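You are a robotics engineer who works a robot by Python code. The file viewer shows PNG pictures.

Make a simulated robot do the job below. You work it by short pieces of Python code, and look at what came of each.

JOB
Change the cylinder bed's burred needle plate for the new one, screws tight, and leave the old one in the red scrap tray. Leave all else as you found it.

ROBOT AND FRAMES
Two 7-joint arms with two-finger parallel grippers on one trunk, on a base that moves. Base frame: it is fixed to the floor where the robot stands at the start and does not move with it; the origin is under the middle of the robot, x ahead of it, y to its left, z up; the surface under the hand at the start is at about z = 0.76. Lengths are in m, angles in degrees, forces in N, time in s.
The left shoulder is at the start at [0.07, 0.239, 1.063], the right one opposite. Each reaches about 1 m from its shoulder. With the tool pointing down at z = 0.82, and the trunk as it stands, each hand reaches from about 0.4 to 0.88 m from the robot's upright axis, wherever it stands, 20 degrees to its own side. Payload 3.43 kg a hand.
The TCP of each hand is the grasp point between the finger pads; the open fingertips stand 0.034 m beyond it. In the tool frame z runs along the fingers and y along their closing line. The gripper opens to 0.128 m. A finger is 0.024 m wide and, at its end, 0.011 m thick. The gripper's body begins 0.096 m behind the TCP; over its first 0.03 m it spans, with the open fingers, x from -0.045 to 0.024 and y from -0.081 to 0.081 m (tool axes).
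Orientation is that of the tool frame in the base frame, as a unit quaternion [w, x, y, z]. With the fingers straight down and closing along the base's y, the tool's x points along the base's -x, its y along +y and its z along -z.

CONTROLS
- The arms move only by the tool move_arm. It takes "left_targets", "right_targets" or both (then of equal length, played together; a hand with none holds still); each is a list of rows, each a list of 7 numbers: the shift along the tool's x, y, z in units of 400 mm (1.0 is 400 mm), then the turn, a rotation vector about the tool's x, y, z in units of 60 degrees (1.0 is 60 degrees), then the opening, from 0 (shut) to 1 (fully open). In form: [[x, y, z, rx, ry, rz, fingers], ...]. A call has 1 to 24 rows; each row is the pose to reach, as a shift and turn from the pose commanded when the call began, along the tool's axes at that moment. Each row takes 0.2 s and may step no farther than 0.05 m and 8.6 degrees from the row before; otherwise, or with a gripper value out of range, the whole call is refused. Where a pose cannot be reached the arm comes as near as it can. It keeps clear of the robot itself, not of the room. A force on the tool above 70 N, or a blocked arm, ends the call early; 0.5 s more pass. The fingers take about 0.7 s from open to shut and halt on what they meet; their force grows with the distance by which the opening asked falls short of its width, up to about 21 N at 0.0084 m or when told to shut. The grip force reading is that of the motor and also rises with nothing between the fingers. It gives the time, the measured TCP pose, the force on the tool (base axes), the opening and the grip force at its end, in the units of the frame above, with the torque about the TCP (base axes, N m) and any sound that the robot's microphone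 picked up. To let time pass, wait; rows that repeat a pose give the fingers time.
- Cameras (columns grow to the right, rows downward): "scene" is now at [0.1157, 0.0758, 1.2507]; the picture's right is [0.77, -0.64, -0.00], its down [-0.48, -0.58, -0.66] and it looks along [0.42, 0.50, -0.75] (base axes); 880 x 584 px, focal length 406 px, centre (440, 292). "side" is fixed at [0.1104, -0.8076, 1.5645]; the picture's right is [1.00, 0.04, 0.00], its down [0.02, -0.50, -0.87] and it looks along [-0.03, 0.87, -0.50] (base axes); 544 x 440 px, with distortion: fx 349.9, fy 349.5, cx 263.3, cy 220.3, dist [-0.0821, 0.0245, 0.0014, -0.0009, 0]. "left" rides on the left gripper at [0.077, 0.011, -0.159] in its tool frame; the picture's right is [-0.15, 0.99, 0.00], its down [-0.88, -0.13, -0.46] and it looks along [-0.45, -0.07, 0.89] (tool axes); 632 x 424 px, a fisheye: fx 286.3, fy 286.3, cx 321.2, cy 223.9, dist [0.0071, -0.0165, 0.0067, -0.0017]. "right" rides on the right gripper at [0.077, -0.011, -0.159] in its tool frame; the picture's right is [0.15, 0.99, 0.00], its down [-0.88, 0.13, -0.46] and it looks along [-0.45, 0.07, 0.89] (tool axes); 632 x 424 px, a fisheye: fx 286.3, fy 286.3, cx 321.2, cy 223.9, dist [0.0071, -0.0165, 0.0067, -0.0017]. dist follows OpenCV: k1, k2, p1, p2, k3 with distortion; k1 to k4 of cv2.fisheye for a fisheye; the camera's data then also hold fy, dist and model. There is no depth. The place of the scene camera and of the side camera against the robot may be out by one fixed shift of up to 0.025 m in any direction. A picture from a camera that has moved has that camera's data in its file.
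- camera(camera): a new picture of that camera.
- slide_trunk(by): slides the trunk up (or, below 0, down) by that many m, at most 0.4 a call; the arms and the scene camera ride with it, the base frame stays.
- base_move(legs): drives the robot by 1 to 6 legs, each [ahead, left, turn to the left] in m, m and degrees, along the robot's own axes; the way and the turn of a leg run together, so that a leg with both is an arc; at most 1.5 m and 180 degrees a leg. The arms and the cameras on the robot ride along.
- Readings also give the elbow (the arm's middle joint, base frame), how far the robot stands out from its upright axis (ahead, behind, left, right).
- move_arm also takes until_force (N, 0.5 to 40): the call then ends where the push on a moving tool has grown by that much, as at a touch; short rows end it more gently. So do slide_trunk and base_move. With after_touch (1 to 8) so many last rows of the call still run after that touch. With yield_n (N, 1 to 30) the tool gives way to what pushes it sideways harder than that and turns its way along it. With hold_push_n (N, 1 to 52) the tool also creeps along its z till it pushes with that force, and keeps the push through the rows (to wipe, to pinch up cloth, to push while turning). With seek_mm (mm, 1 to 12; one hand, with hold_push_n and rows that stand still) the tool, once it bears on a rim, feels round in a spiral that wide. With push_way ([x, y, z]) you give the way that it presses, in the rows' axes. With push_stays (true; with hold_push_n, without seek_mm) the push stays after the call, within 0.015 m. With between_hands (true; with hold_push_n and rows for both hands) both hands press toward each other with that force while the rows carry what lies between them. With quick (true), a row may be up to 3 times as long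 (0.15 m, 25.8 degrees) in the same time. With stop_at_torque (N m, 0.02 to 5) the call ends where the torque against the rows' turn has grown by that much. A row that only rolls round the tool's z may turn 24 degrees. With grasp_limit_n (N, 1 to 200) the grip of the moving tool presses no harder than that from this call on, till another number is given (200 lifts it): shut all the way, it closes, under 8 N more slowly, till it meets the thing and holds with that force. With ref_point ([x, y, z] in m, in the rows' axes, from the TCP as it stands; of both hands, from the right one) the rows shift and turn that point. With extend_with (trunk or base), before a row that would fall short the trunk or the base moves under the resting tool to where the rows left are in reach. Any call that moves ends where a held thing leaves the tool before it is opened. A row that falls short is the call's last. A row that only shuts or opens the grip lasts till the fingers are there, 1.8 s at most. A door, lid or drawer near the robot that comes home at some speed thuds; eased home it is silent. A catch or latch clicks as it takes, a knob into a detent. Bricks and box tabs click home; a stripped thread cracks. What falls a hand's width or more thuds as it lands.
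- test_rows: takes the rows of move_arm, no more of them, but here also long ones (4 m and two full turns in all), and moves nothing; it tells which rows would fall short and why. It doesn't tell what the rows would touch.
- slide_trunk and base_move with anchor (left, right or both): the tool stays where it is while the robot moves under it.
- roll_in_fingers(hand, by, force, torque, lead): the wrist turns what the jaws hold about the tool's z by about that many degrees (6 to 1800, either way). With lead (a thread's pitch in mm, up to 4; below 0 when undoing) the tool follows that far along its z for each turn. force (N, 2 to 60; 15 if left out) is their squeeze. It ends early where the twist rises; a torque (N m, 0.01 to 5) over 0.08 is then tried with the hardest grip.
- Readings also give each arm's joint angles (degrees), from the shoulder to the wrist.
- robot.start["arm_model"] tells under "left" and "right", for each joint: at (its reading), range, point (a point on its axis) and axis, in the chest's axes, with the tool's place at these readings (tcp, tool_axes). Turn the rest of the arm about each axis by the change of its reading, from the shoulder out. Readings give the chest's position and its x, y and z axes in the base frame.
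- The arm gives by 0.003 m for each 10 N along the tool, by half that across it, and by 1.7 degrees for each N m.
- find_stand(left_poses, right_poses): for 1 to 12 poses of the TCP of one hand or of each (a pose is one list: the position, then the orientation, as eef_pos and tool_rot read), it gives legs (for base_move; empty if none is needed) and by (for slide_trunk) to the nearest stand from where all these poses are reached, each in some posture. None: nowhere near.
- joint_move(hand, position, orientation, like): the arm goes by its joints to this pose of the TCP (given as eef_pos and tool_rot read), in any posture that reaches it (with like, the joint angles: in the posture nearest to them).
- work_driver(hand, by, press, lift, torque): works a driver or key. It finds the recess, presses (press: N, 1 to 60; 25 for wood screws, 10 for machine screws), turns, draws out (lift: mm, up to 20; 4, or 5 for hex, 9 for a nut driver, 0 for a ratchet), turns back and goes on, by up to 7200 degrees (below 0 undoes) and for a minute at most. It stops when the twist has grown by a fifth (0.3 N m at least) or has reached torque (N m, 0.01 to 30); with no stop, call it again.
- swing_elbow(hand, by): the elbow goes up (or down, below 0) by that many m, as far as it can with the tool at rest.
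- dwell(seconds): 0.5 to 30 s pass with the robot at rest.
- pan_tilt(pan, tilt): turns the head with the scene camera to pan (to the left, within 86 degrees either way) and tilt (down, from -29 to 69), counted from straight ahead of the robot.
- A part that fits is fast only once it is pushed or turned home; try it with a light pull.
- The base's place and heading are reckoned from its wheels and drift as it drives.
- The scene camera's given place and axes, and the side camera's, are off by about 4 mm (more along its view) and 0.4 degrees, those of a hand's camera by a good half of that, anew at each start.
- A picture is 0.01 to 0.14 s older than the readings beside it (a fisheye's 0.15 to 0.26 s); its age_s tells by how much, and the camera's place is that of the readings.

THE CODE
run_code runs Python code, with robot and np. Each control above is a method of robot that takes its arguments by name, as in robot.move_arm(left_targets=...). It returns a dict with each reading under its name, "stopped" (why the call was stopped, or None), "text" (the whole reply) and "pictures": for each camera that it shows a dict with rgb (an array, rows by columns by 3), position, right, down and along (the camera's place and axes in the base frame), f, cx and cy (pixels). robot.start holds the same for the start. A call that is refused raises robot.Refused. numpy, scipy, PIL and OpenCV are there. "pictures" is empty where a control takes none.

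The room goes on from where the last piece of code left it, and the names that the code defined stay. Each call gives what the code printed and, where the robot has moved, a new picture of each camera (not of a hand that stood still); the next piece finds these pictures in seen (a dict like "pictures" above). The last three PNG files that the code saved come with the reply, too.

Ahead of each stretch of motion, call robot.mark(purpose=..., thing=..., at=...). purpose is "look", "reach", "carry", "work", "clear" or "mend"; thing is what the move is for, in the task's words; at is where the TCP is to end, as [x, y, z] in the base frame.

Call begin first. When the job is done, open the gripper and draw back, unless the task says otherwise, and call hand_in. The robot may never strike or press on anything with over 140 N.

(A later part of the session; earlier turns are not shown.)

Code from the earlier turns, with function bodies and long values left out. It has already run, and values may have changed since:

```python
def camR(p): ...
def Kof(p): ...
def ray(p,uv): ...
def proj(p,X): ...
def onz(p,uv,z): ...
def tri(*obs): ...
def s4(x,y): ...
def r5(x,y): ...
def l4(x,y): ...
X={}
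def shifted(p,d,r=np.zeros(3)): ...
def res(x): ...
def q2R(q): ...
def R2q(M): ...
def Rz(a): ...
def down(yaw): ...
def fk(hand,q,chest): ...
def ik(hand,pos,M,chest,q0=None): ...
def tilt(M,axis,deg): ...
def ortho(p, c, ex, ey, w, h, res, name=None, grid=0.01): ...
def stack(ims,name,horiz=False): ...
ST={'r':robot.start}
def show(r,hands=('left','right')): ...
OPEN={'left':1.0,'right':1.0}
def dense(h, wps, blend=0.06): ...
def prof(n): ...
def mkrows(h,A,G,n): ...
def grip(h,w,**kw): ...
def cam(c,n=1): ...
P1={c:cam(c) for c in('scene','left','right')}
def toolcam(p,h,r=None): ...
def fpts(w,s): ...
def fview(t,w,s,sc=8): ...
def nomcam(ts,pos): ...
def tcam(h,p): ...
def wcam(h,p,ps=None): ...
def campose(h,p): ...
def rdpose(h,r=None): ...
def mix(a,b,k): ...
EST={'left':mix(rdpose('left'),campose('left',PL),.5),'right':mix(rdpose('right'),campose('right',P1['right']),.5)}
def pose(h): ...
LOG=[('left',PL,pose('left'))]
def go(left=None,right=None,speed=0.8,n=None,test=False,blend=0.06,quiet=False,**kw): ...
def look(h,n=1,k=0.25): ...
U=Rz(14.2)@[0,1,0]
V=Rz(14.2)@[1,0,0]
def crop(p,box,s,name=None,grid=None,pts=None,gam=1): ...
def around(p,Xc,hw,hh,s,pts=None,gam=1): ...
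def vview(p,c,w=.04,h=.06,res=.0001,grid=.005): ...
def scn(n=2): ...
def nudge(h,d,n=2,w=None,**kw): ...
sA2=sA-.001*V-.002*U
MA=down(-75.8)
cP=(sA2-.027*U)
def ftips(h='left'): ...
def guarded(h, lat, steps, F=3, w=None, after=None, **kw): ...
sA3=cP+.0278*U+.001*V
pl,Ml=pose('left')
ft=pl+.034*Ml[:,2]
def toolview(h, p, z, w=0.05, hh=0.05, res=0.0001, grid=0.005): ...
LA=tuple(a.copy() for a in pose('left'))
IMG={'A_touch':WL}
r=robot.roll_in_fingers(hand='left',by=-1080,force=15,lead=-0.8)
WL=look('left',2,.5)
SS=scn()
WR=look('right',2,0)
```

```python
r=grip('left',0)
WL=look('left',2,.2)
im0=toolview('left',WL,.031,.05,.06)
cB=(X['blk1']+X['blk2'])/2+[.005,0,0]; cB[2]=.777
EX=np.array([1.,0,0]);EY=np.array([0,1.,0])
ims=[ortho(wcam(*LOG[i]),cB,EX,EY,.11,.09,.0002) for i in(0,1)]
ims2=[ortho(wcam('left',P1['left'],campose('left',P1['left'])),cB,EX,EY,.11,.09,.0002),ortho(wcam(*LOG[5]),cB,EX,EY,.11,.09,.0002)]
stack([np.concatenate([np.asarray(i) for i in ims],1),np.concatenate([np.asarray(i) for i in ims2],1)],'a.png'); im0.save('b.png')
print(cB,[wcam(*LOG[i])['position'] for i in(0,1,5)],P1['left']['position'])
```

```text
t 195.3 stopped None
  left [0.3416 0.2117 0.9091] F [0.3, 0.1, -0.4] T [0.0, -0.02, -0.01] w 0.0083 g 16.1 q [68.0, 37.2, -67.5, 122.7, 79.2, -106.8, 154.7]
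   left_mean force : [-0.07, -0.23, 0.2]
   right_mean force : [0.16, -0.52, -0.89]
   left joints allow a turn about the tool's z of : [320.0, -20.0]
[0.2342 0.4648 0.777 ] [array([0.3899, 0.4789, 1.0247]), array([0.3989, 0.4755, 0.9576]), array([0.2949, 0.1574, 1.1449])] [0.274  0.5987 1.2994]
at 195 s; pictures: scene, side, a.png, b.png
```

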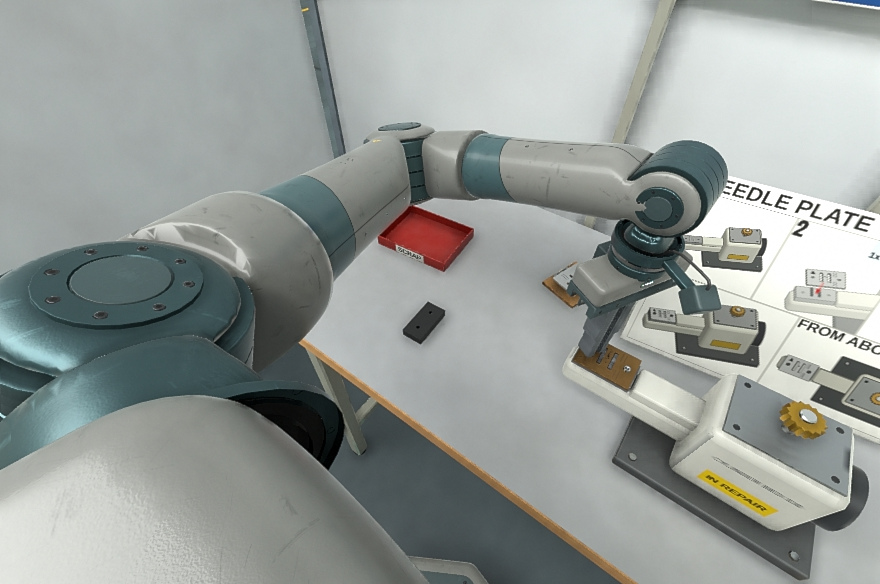

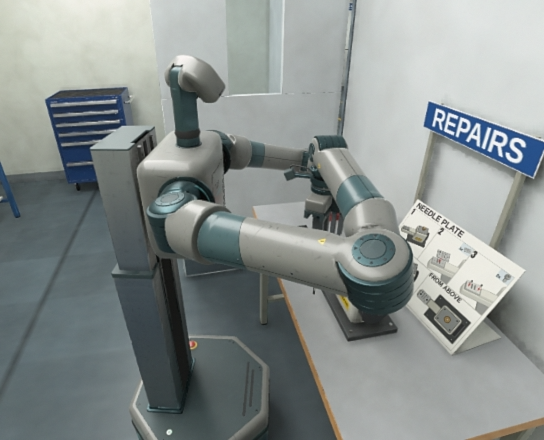

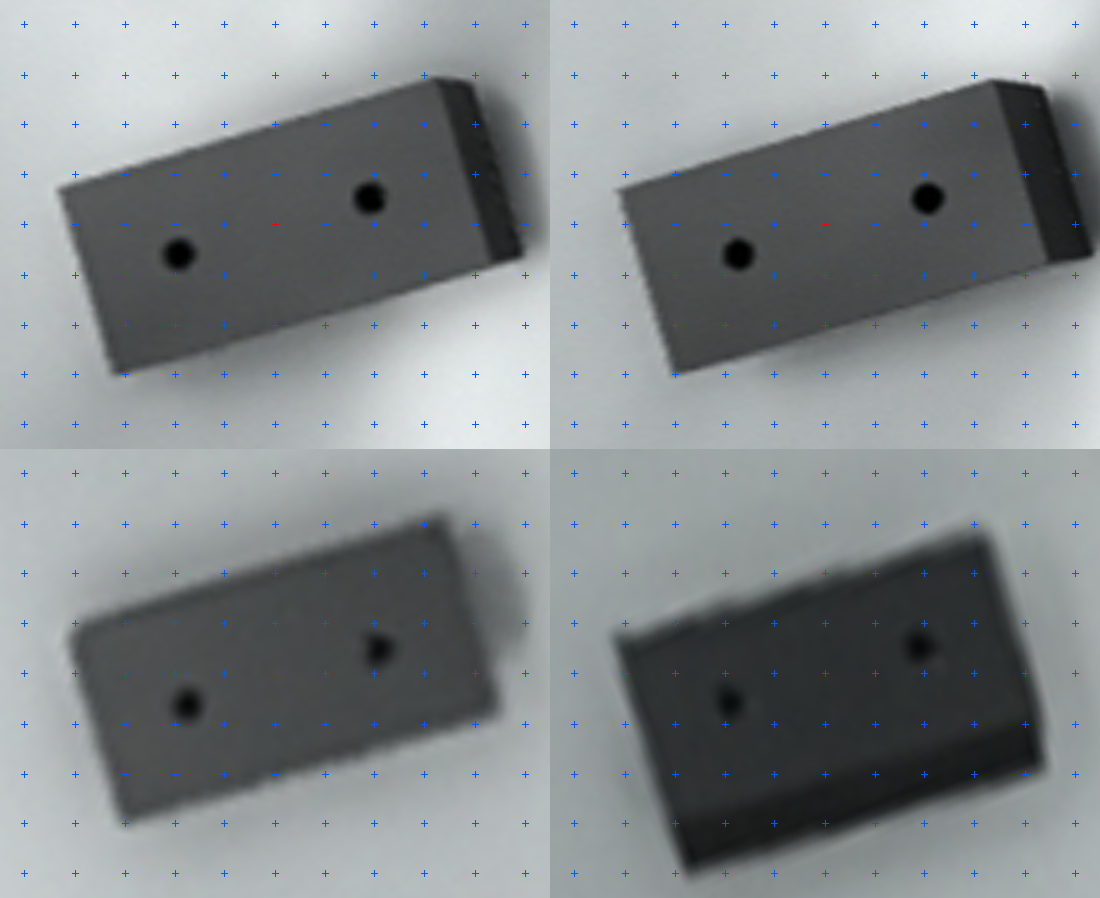

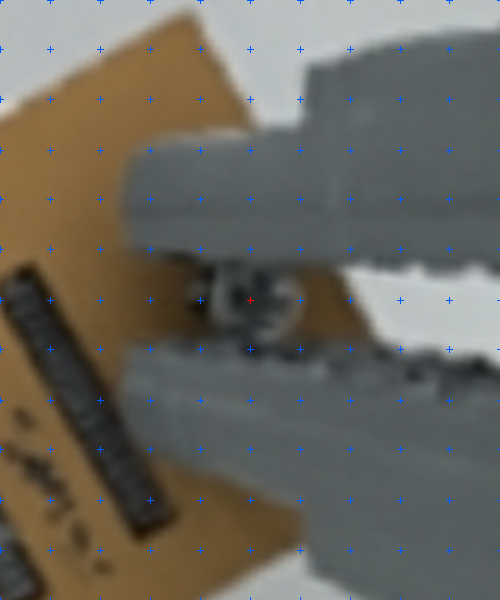

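```python
zB=.775; h1=np.array([.2535,.470,zB]); h2=np.array([.2155,.4588,zB]); MB=down(16.5)
p0,M=pose('left'); pt=h1+[0,0,.034+.017]
wl=[(p0+[0,0,.035],None,0),([.275,.41,.90],mix((p0,M),(p0,MB),.85)[1],0),(pt+[0,0,.02],MB,0),(pt,MB,0)]
go(left=wl,test=True,blend=.03)
robot.mark(purpose='carry',thing='needle plate screw',at=(h1+[0,0,.035]).tolist())
r=go(left=wl,blend=.03,speed=.7)
WL=look('left',3);SS=scn();WR=look('right',2,0); print(pose('left'))
pl,Ml=pose('left')
toolview('left',WL,pl[2]-zB,.12,.07).save('a.png')
stack([around(p,h1,40,40,7,ftips()+[h1],gam=.6) for p in(WR,SS)],'b.png',True)
around(WL,h1,40,55,10,None,gam=.6).save('c.png')
```

```text
rows 14 maxstep 0.7699894144972335
every row is in reach
t 199.7 stopped None
  left [0.254  0.4697 0.8283] F [-0.1, -0.5, 0.0] T [-0.01, 0.0, 0.0] w 0.0083 g 16.0 q [62.6, 79.1, -80.5, 128.8, 74.8, -79.3, 67.4]
   left joints allow a turn about the tool's z of : [240.0, -100.0]
   err mm [ 0.5 -0.3  2.3] deg [-0.21 -0.15  0.18]
(array([0.2537, 0.47  , 0.8273]), array([[-0.9584, -0.2855,  0.0009],
       [-0.2855,  0.9584, -0.0017],
       [-0.0004, -0.0019, -1.    ]]))
box 539 54 scale 7
box 392 272 scale 7
box 283 130 scale 10
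at 200 s; pictures: scene, left, side, a.png, b.png, c.png
```

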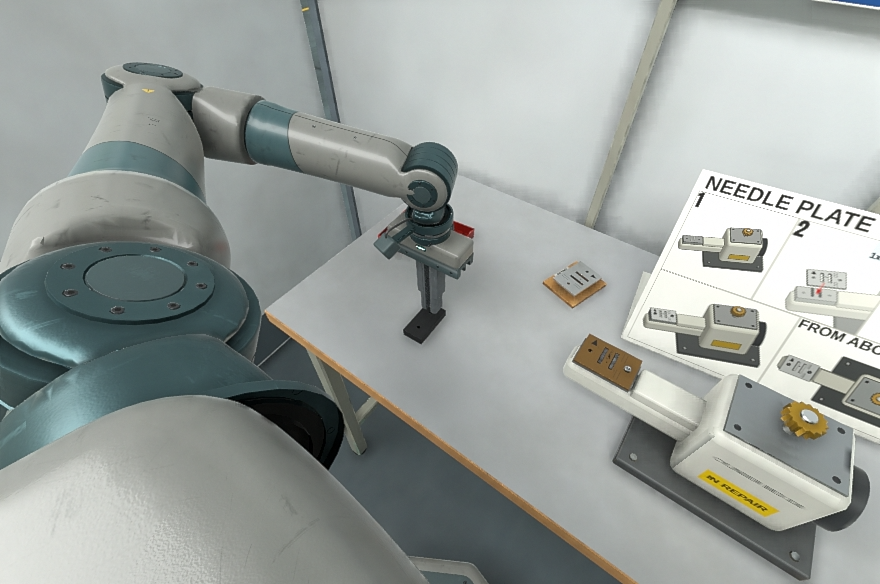

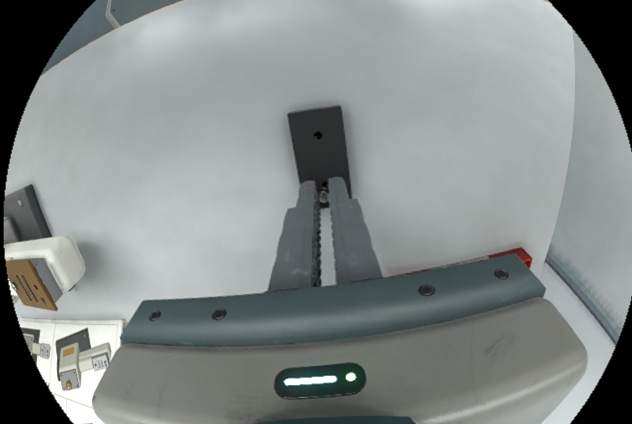

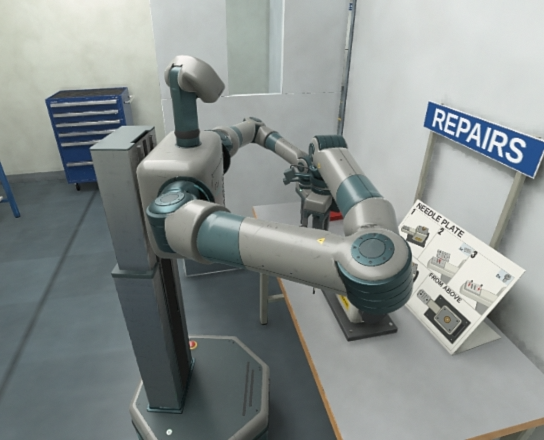

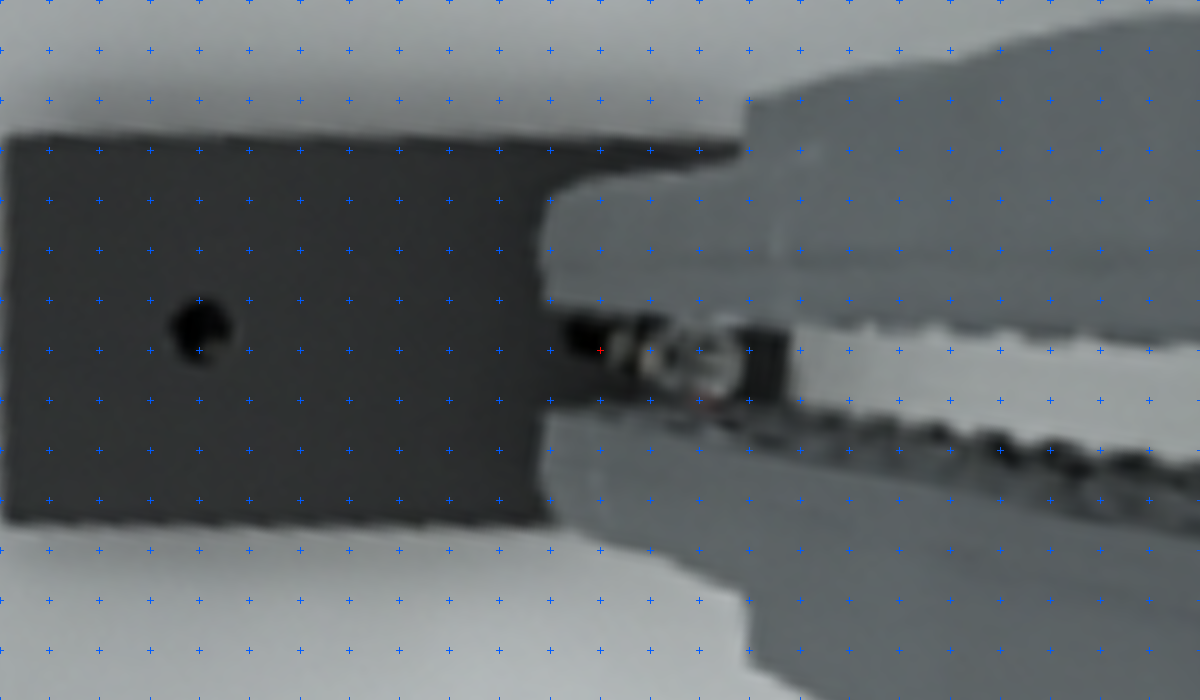

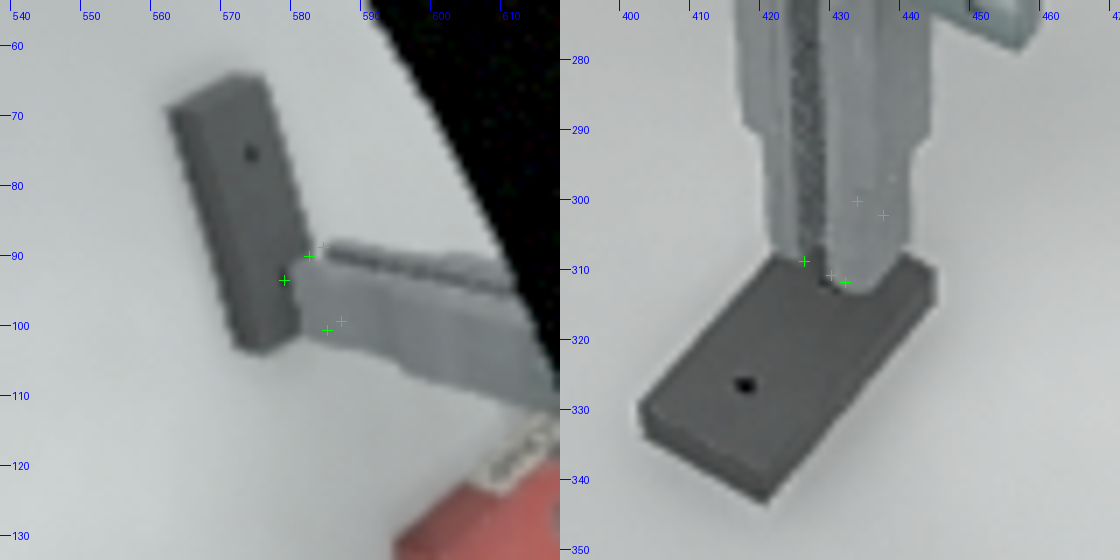

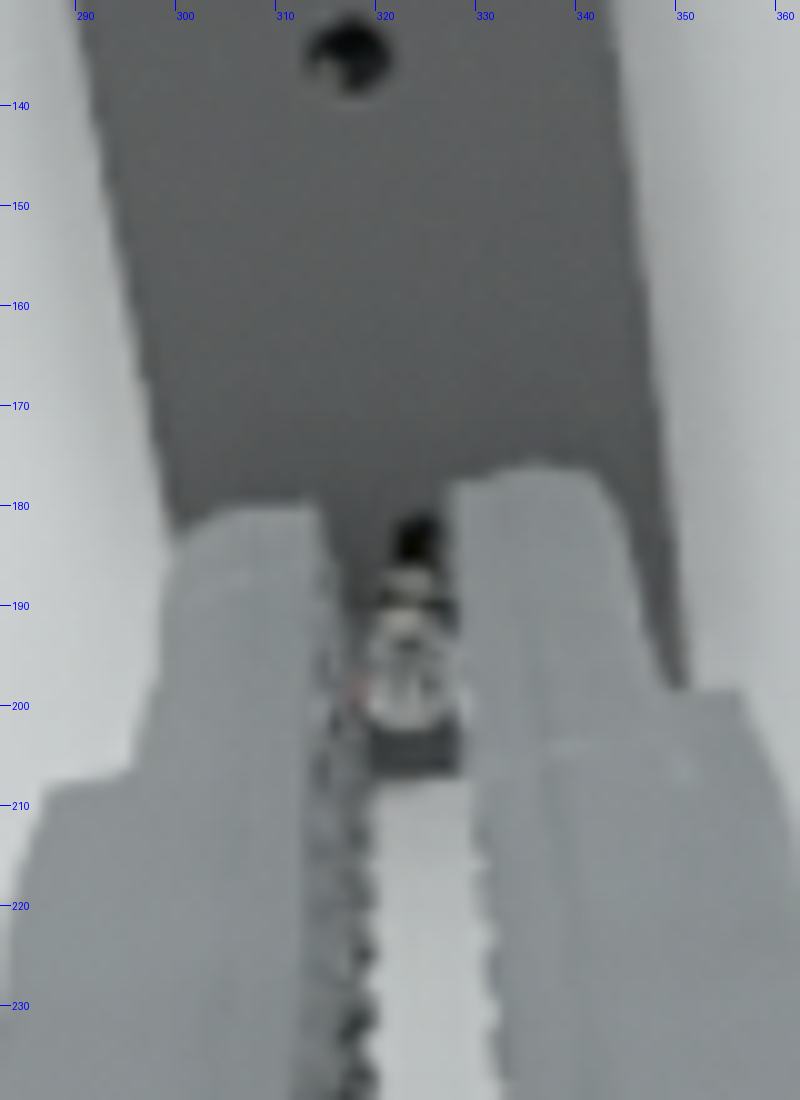

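```python
pl,Ml=pose('left'); IMG['h1_above']=WL
r=guarded('left',Ml@[.0004,.0015,0],[3,3,2,1,1,1,1,1.5,1.5,1.5,1,1,1,1,1,1,1,1],F=2.5)
WL=look('left',3,0);SS=scn();print(campose('left',LOG[-1][1])[0]);WR=look('right',2,0)
toolview('left',WL,.0345,.12,.07).save('a.png')
stack([around(p,h1,40,40,7,ftips()+[h1],gam=.6) for p in(WR,SS)],'b.png',True)
around(WL,h1,40,55,10,None,gam=.6).save('c.png')
```

```text
t 202.8 stopped stopped in row 13 (left hand): the force on the tool changed by as much as was asked; the commanded pose now lies on the row's line, as far along as the tool got
  left [0.2553 0.472  0.8105] F [0.8, 0.0, 0.8] T [0.03, 0.02, 0.02] w 0.0083 g 15.5 q [60.7, 78.5, -81.3, 127.5, 72.8, -77.5, 67.2]
   left joints allow a turn about the tool's z of : [240.0, -100.0]
   stopped in row 13 (left hand) : the force on the tool changed by as much as was asked; the commanded pose now lies on the row's line, as far along as the tool got
   est [0.2529 0.4714 0.8105]
[0.2542 0.471  0.8107]
box 539 54 scale 7
box 392 272 scale 7
box 281 139 scale 10
at 203 s; pictures: scene, left, side, a.png, b.png, c.png
```

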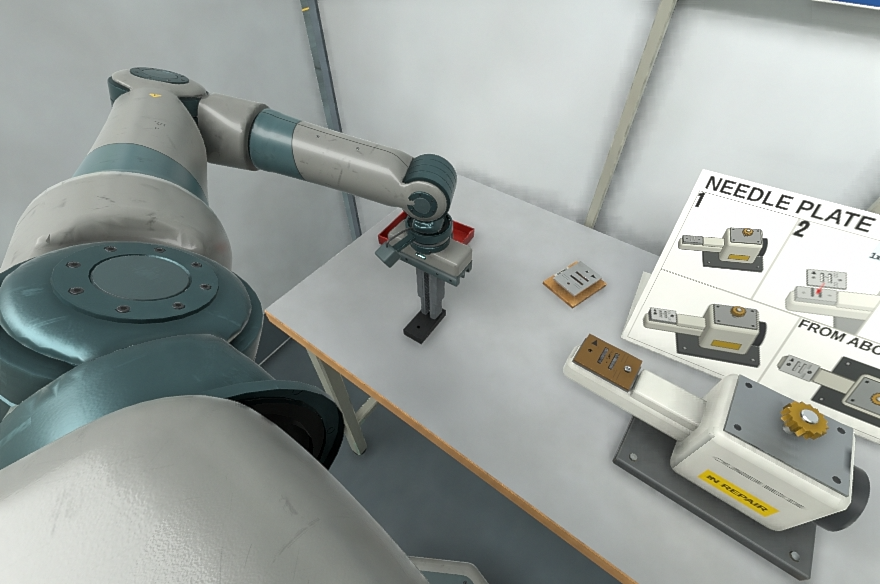

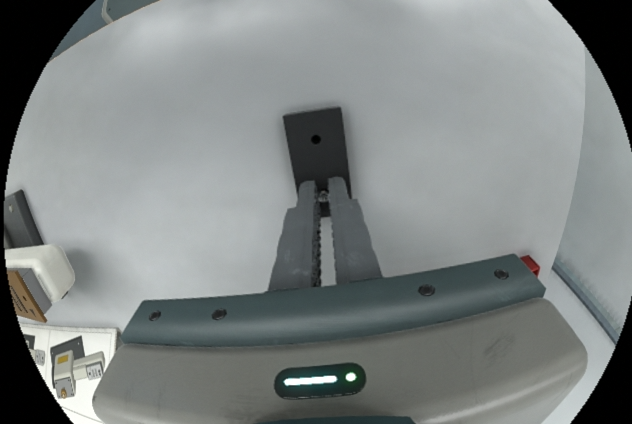

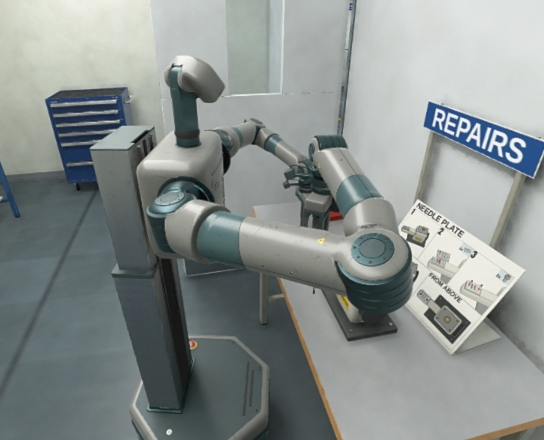

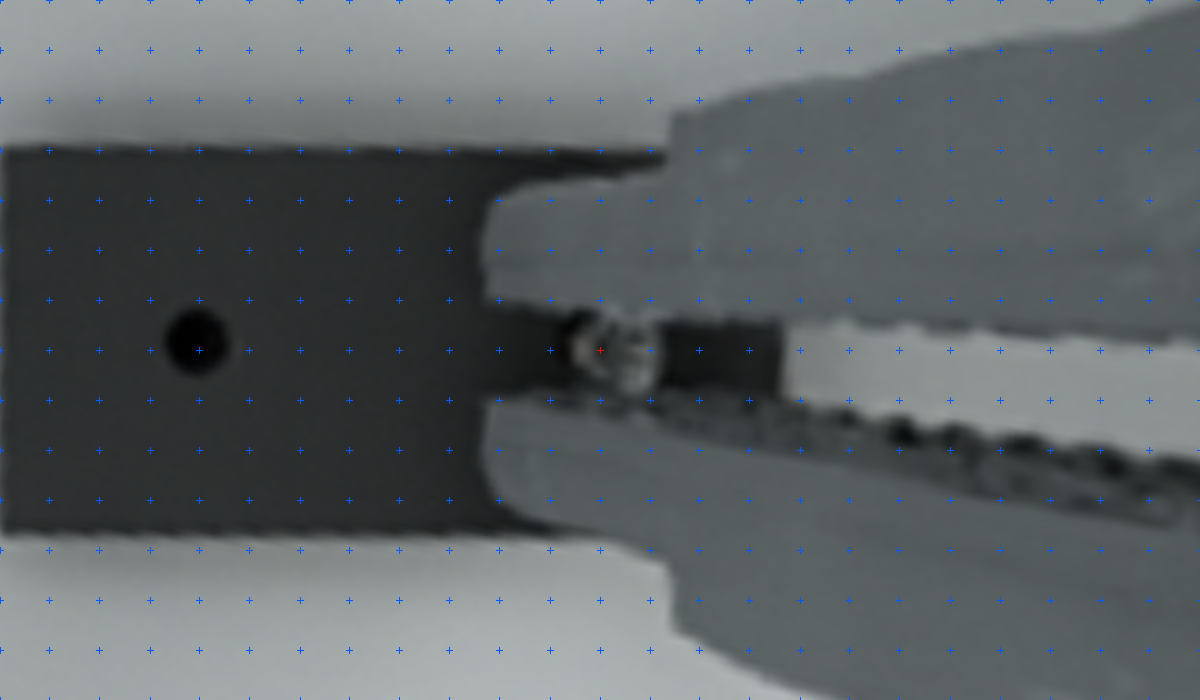

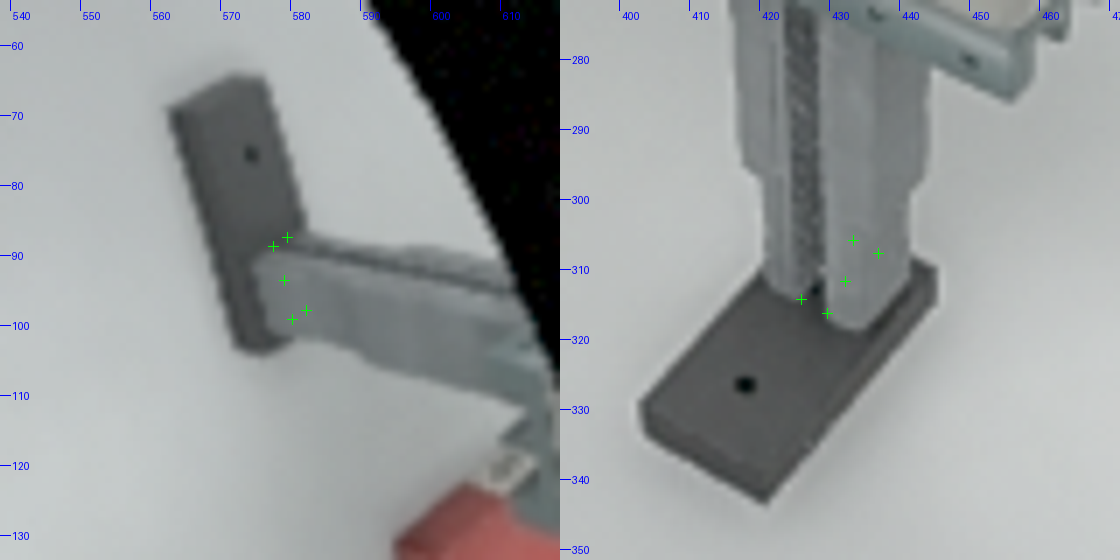

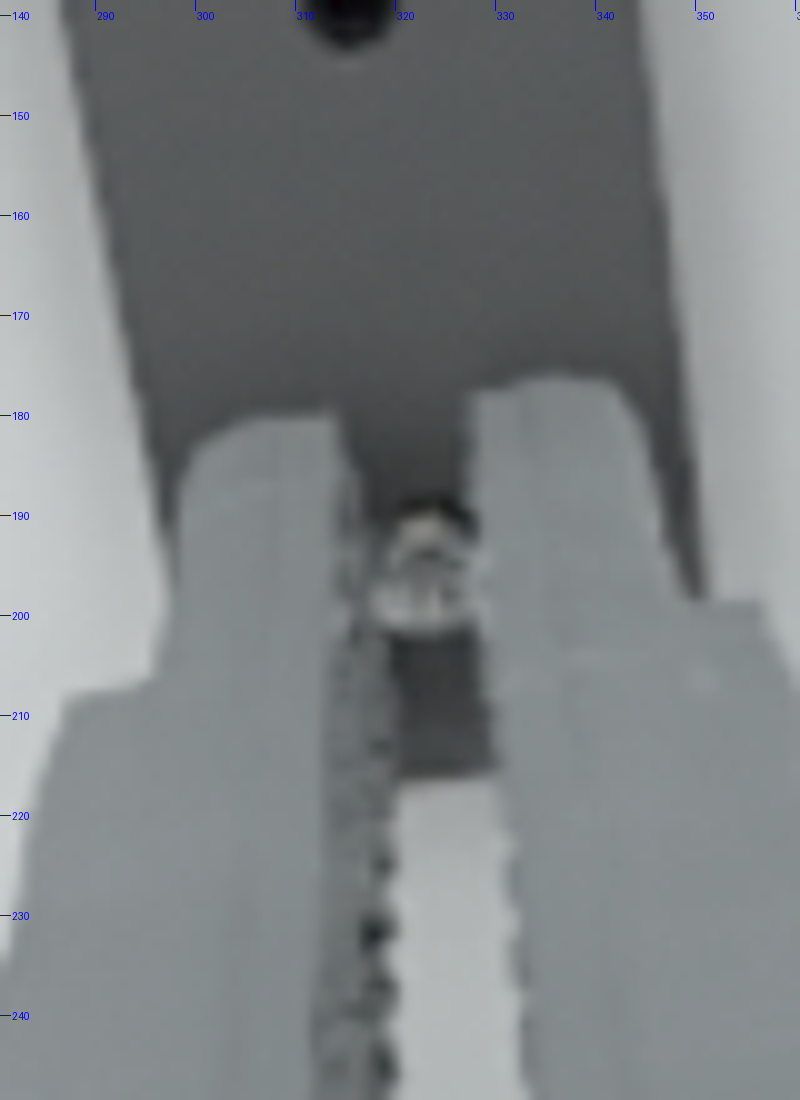

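```python
H1=tuple(a.copy() for a in pose('left')); IMG['h1_in']=WL
robot.mark(purpose='clear',thing='needle plate screw',at=(H1[0]+[0,0,.03]).tolist())
r=grip('left',0.02)
WL=look('left',3,0);SS=scn(); IMG['h1_open']=WL
toolview('left',WL,.0345,.12,.07).save('a.png')
stack([around(SS,h1,40,55,7,None,gam=.6),around(WL,h1,40,55,7,None,gam=.6)],'b.png',True)
```

```text
t 203.4 stopped None
  left [0.2554 0.4722 0.8105] F [0.3, 0.5, 0.0] T [0.03, 0.0, 0.02] w 0.0201 g 0.4 q [60.7, 78.5, -81.3, 127.4, 72.9, -77.5, 67.2]
   left_mean force : [-0.11, 0.13, 1.09]
   right_mean force : [-0.16, -0.05, -0.6]
   left joints allow a turn about the tool's z of : [240.0, -100.0]
box 392 257 scale 7
box 281 139 scale 7
at 203 s; pictures: scene, left, side, a.png, b.png
```

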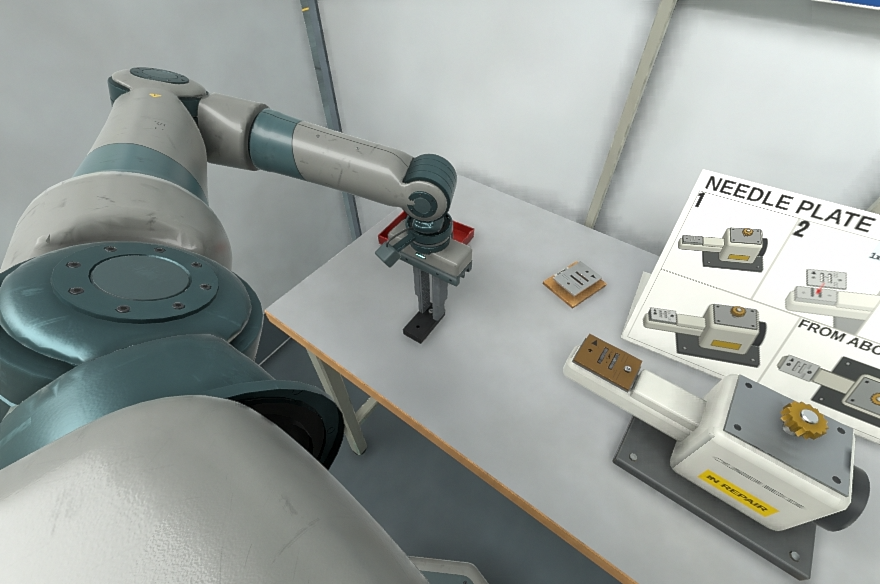

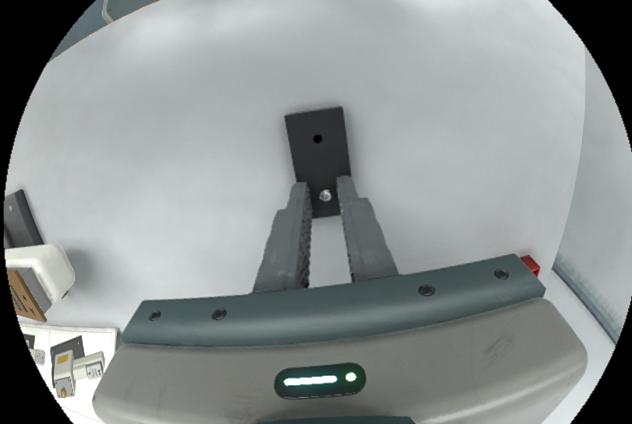

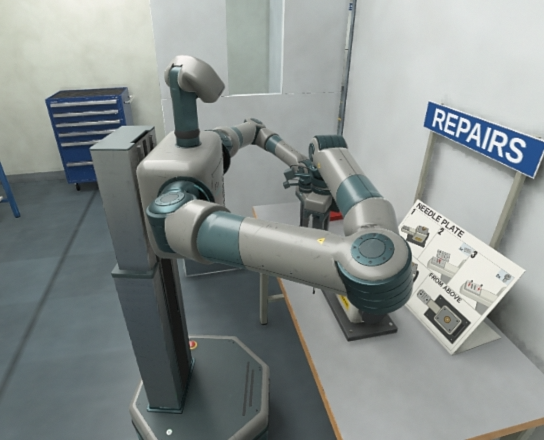

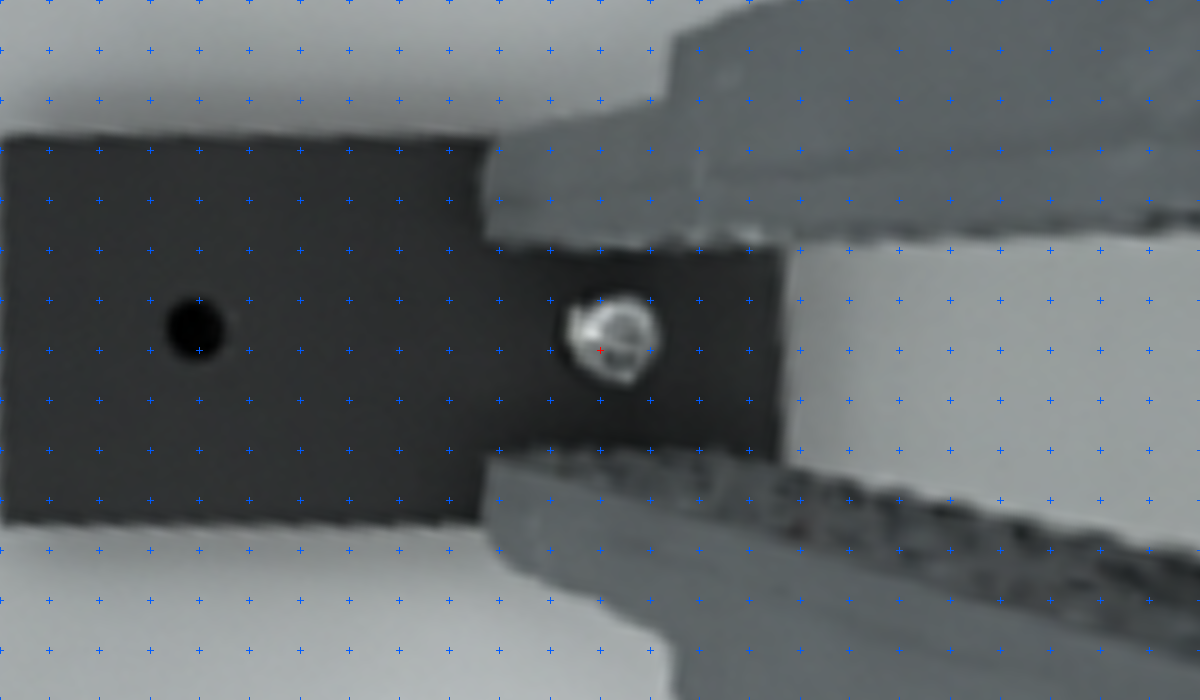

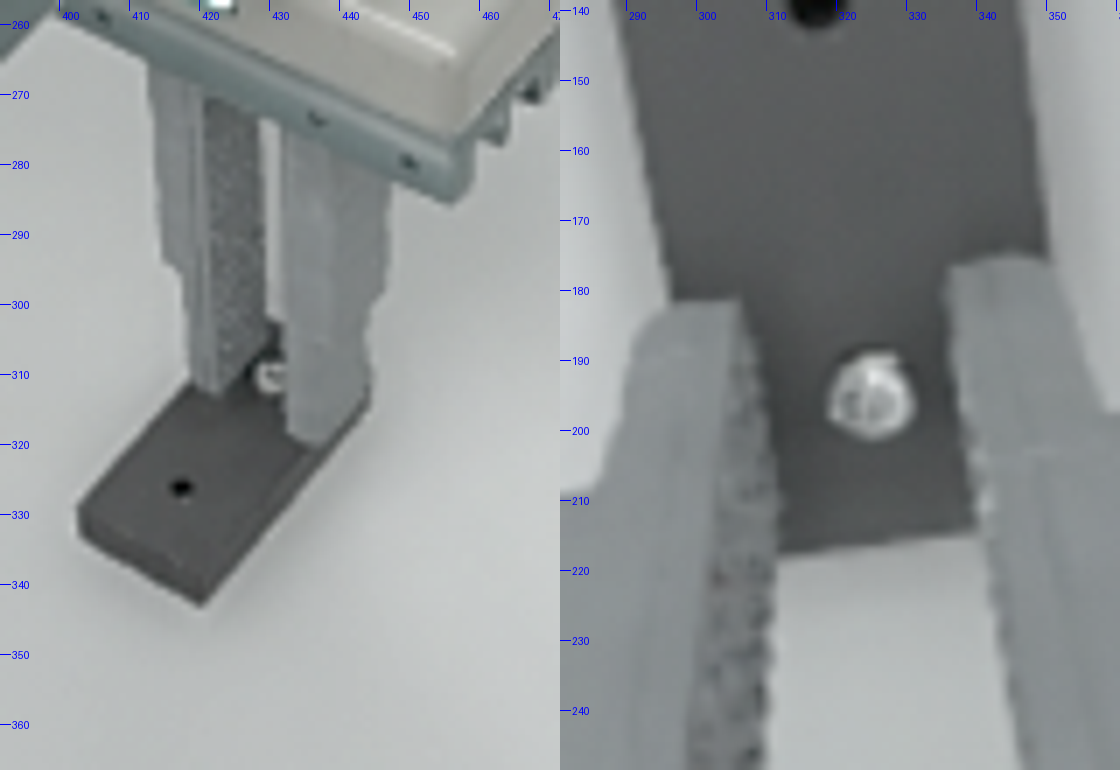

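```python
p0,M=pose('left'); pt=LA[0]-.0538*U+[0,0,.013]
wl=[(p0+[0,0,.04],None,.022),([.29,.35,.94],mix((p0,M),(p0,MA),.55)[1],.022),(pt+[0,0,.02],MA,.02),(pt,MA,.02)]
go(left=wl,test=True,blend=.04)
robot.mark(purpose='reach',thing='needle plate screw',at=(pt-[0,0,.013]).tolist())
r=go(left=wl,blend=.04,speed=.75)
WL=look('left',3); pl,Ml=pose('left'); print(pl,Ml[:,2])
zP=.8695
toolview('left',WL,pl[2]-zP-.003,.12,.07).save('a.png')
```

```text
rows 18 maxstep 0.7962079507735349
every row is in reach
t 208.4 stopped None
  left [0.3545 0.1584 0.9181] F [-0.3, 0.2, -0.3] T [-0.03, -0.01, 0.01] w 0.0201 g 0.0 q [78.5, 31.9, -79.7, 118.2, 83.0, -98.2, 9.3]
   left joints allow a turn about the tool's z of : [180.0, -160.0]
   err mm [-0.1 -1.3  1.5] deg [0.   0.   0.18]
[0.3543 0.1594 0.9175] [ 0.      0.0004 -1.    ]
at 208 s; pictures: scene, left, side, a.png
```

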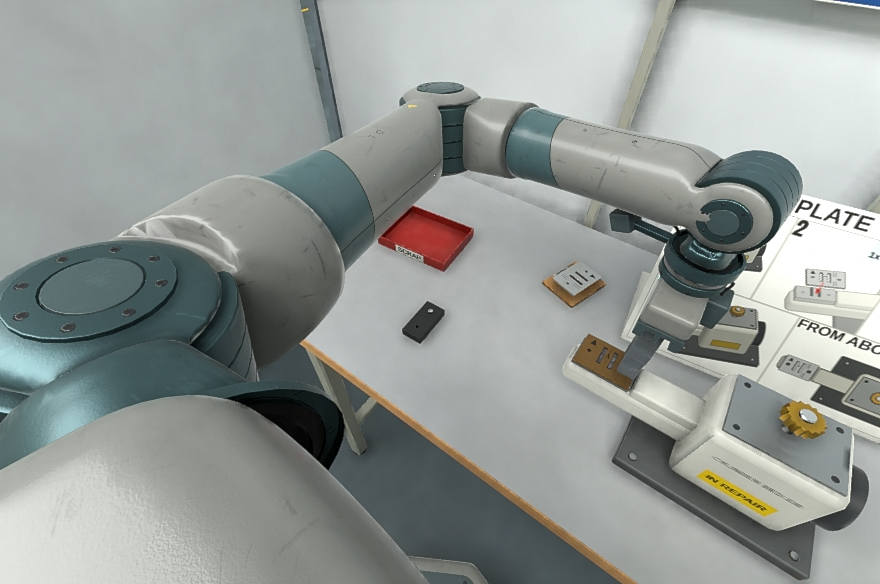

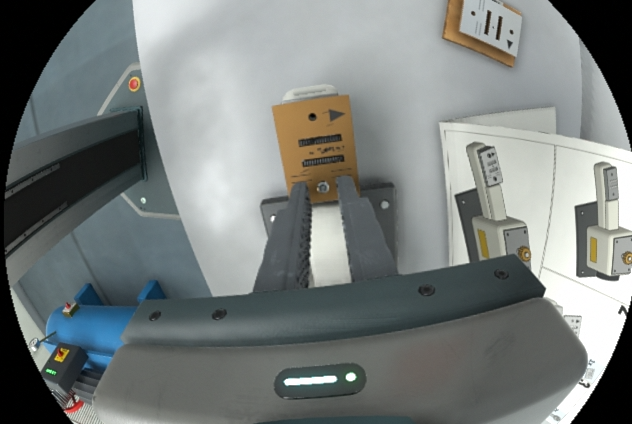

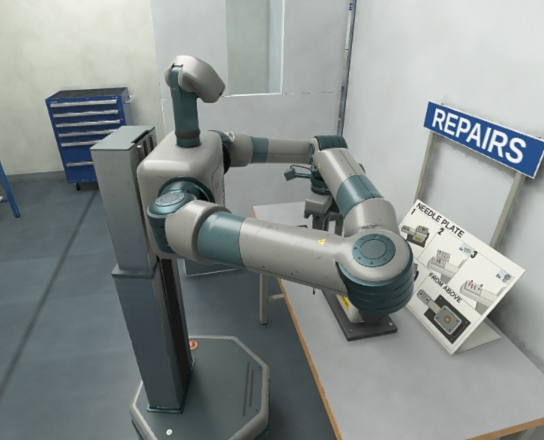

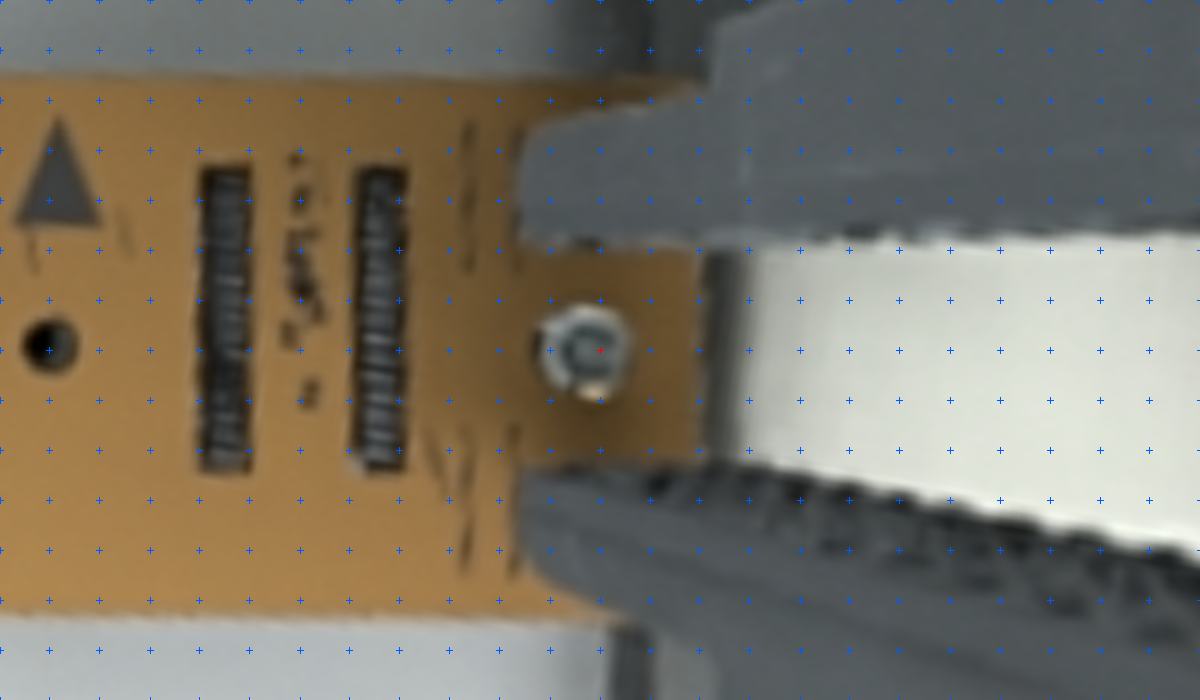

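```python
IMG['B_above']=WL
r=guarded('left',Ml@[.0016,0,0],[4,3,2]+[1]*10,F=2.5,after=.3)
WL=look('left',3,0); print(campose('left',LOG[-1][1])[0]); IMG['B_touch']=WL
toolview('left',WL,.031,.12,.07).save('a.png')
```

```text
t 211.3 stopped None
  left [0.3535 0.1607 0.903 ] F [-0.5, -1.0, 0.1] T [-0.01, -0.01, 0.01] w 0.0201 g 0.1 q [77.2, 32.2, -80.4, 118.1, 81.4, -97.4, 8.9]
   left joints allow a turn about the tool's z of : [180.0, -160.0]
   a touch in row 10; it went on from row 14 : 
   est [0.3539 0.161  0.8985]
[0.3534 0.1604 0.9032]
at 211 s; pictures: scene, left, side, a.png
```

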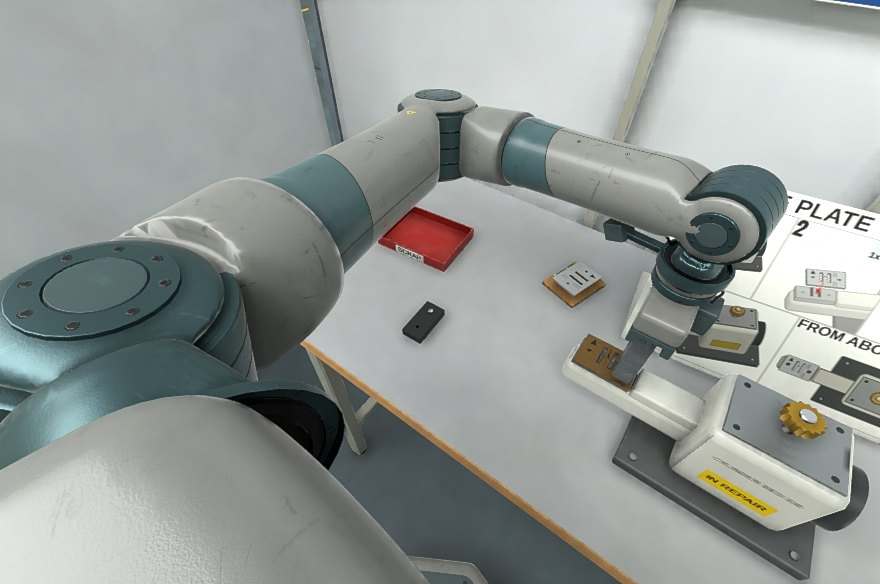

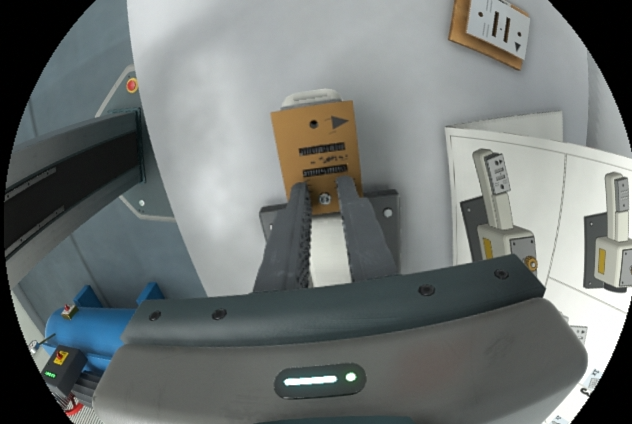

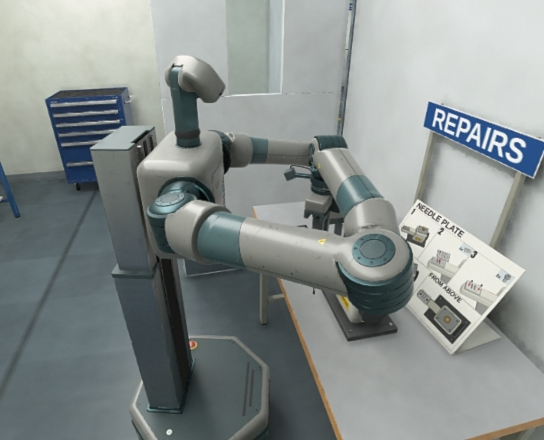

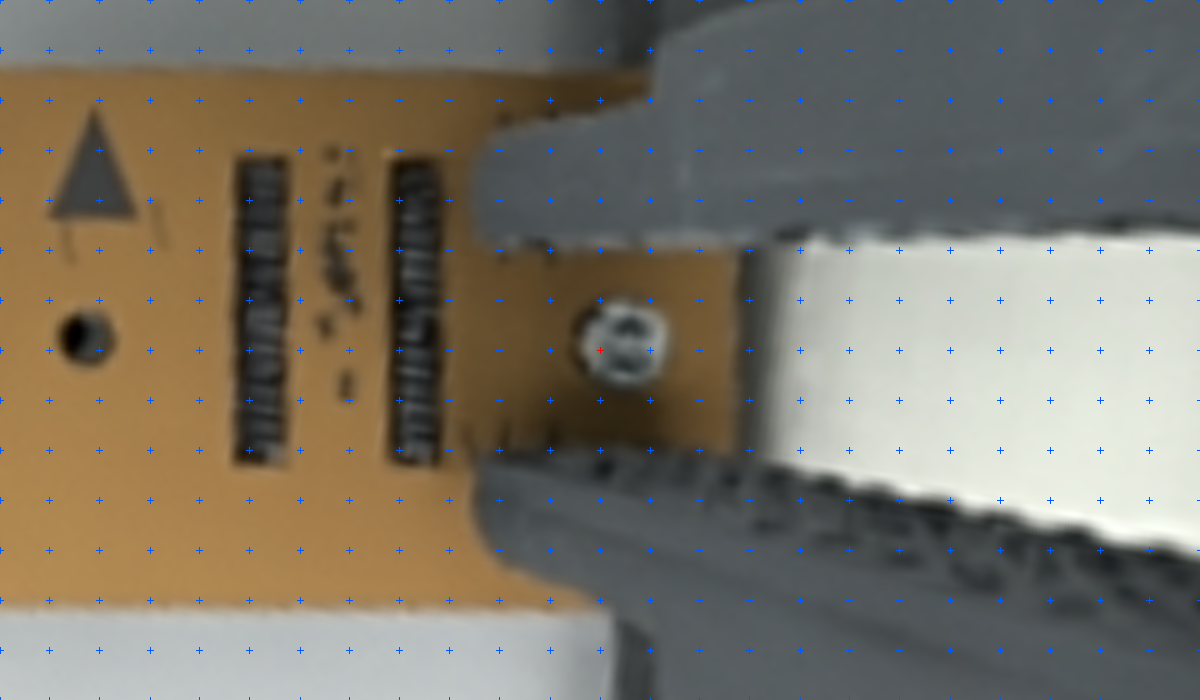

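```python
def guarded(h,lat,steps,F=3,w=None,after=None,**kw):
    p0,M=pose(h); g=OPEN[h] if w is None else w/.128; cum=np.cumsum(steps)/1000; rows=[]
    for i,d in enumerate(cum):
        dv=np.array([lat[0],lat[1],0])*min(1,(i+1)/2)-[0,0,d]; rows.append([float(v) for v in M.T@dv/.4]+[0,0,0,g])
    if after is not None:
        rows.append([float(v) for v in M.T@(dv+[0,0,after/1000])/.4]+[0,0,0,g]); kw['after_touch']=1
    r=robot.move_arm(**{h+'_targets':rows},until_force=F,**kw); OPEN[h]=g; show(r,(h,))
    pn=p0+[lat[0],lat[1],0]; pn[2]=r[h+'_eef_pos'][2]
    EST[h]=(pn,M); print('   est',pn); return r
EST['left']=(np.array([.3536,.1607,.9031]),pose('left')[1])
r=nudge('left',Ml@[-.0018,.0006,0],n=1)
WL=look('left',3,0); print(campose('left',LOG[-1][1])[0]); IMG['B_touch']=WL
toolview('left',WL,.031,.12,.07).save('a.png')
```

```text
t 211.8 stopped None
  left [0.3558 0.1594 0.9028] F [-0.9, -0.3, 0.5] T [0.0, -0.02, -0.03] w 0.0201 g 0.0 q [77.2, 32.0, -80.4, 117.8, 81.4, -97.4, 8.8]
   left joints allow a turn about the tool's z of : [180.0, -160.0]
   err mm [ 1.2  0.3 -0.3] deg [ 0.07 -0.07  0.11]
[0.3538 0.1589 0.9042]
at 212 s; pictures: scene, side, a.png
```

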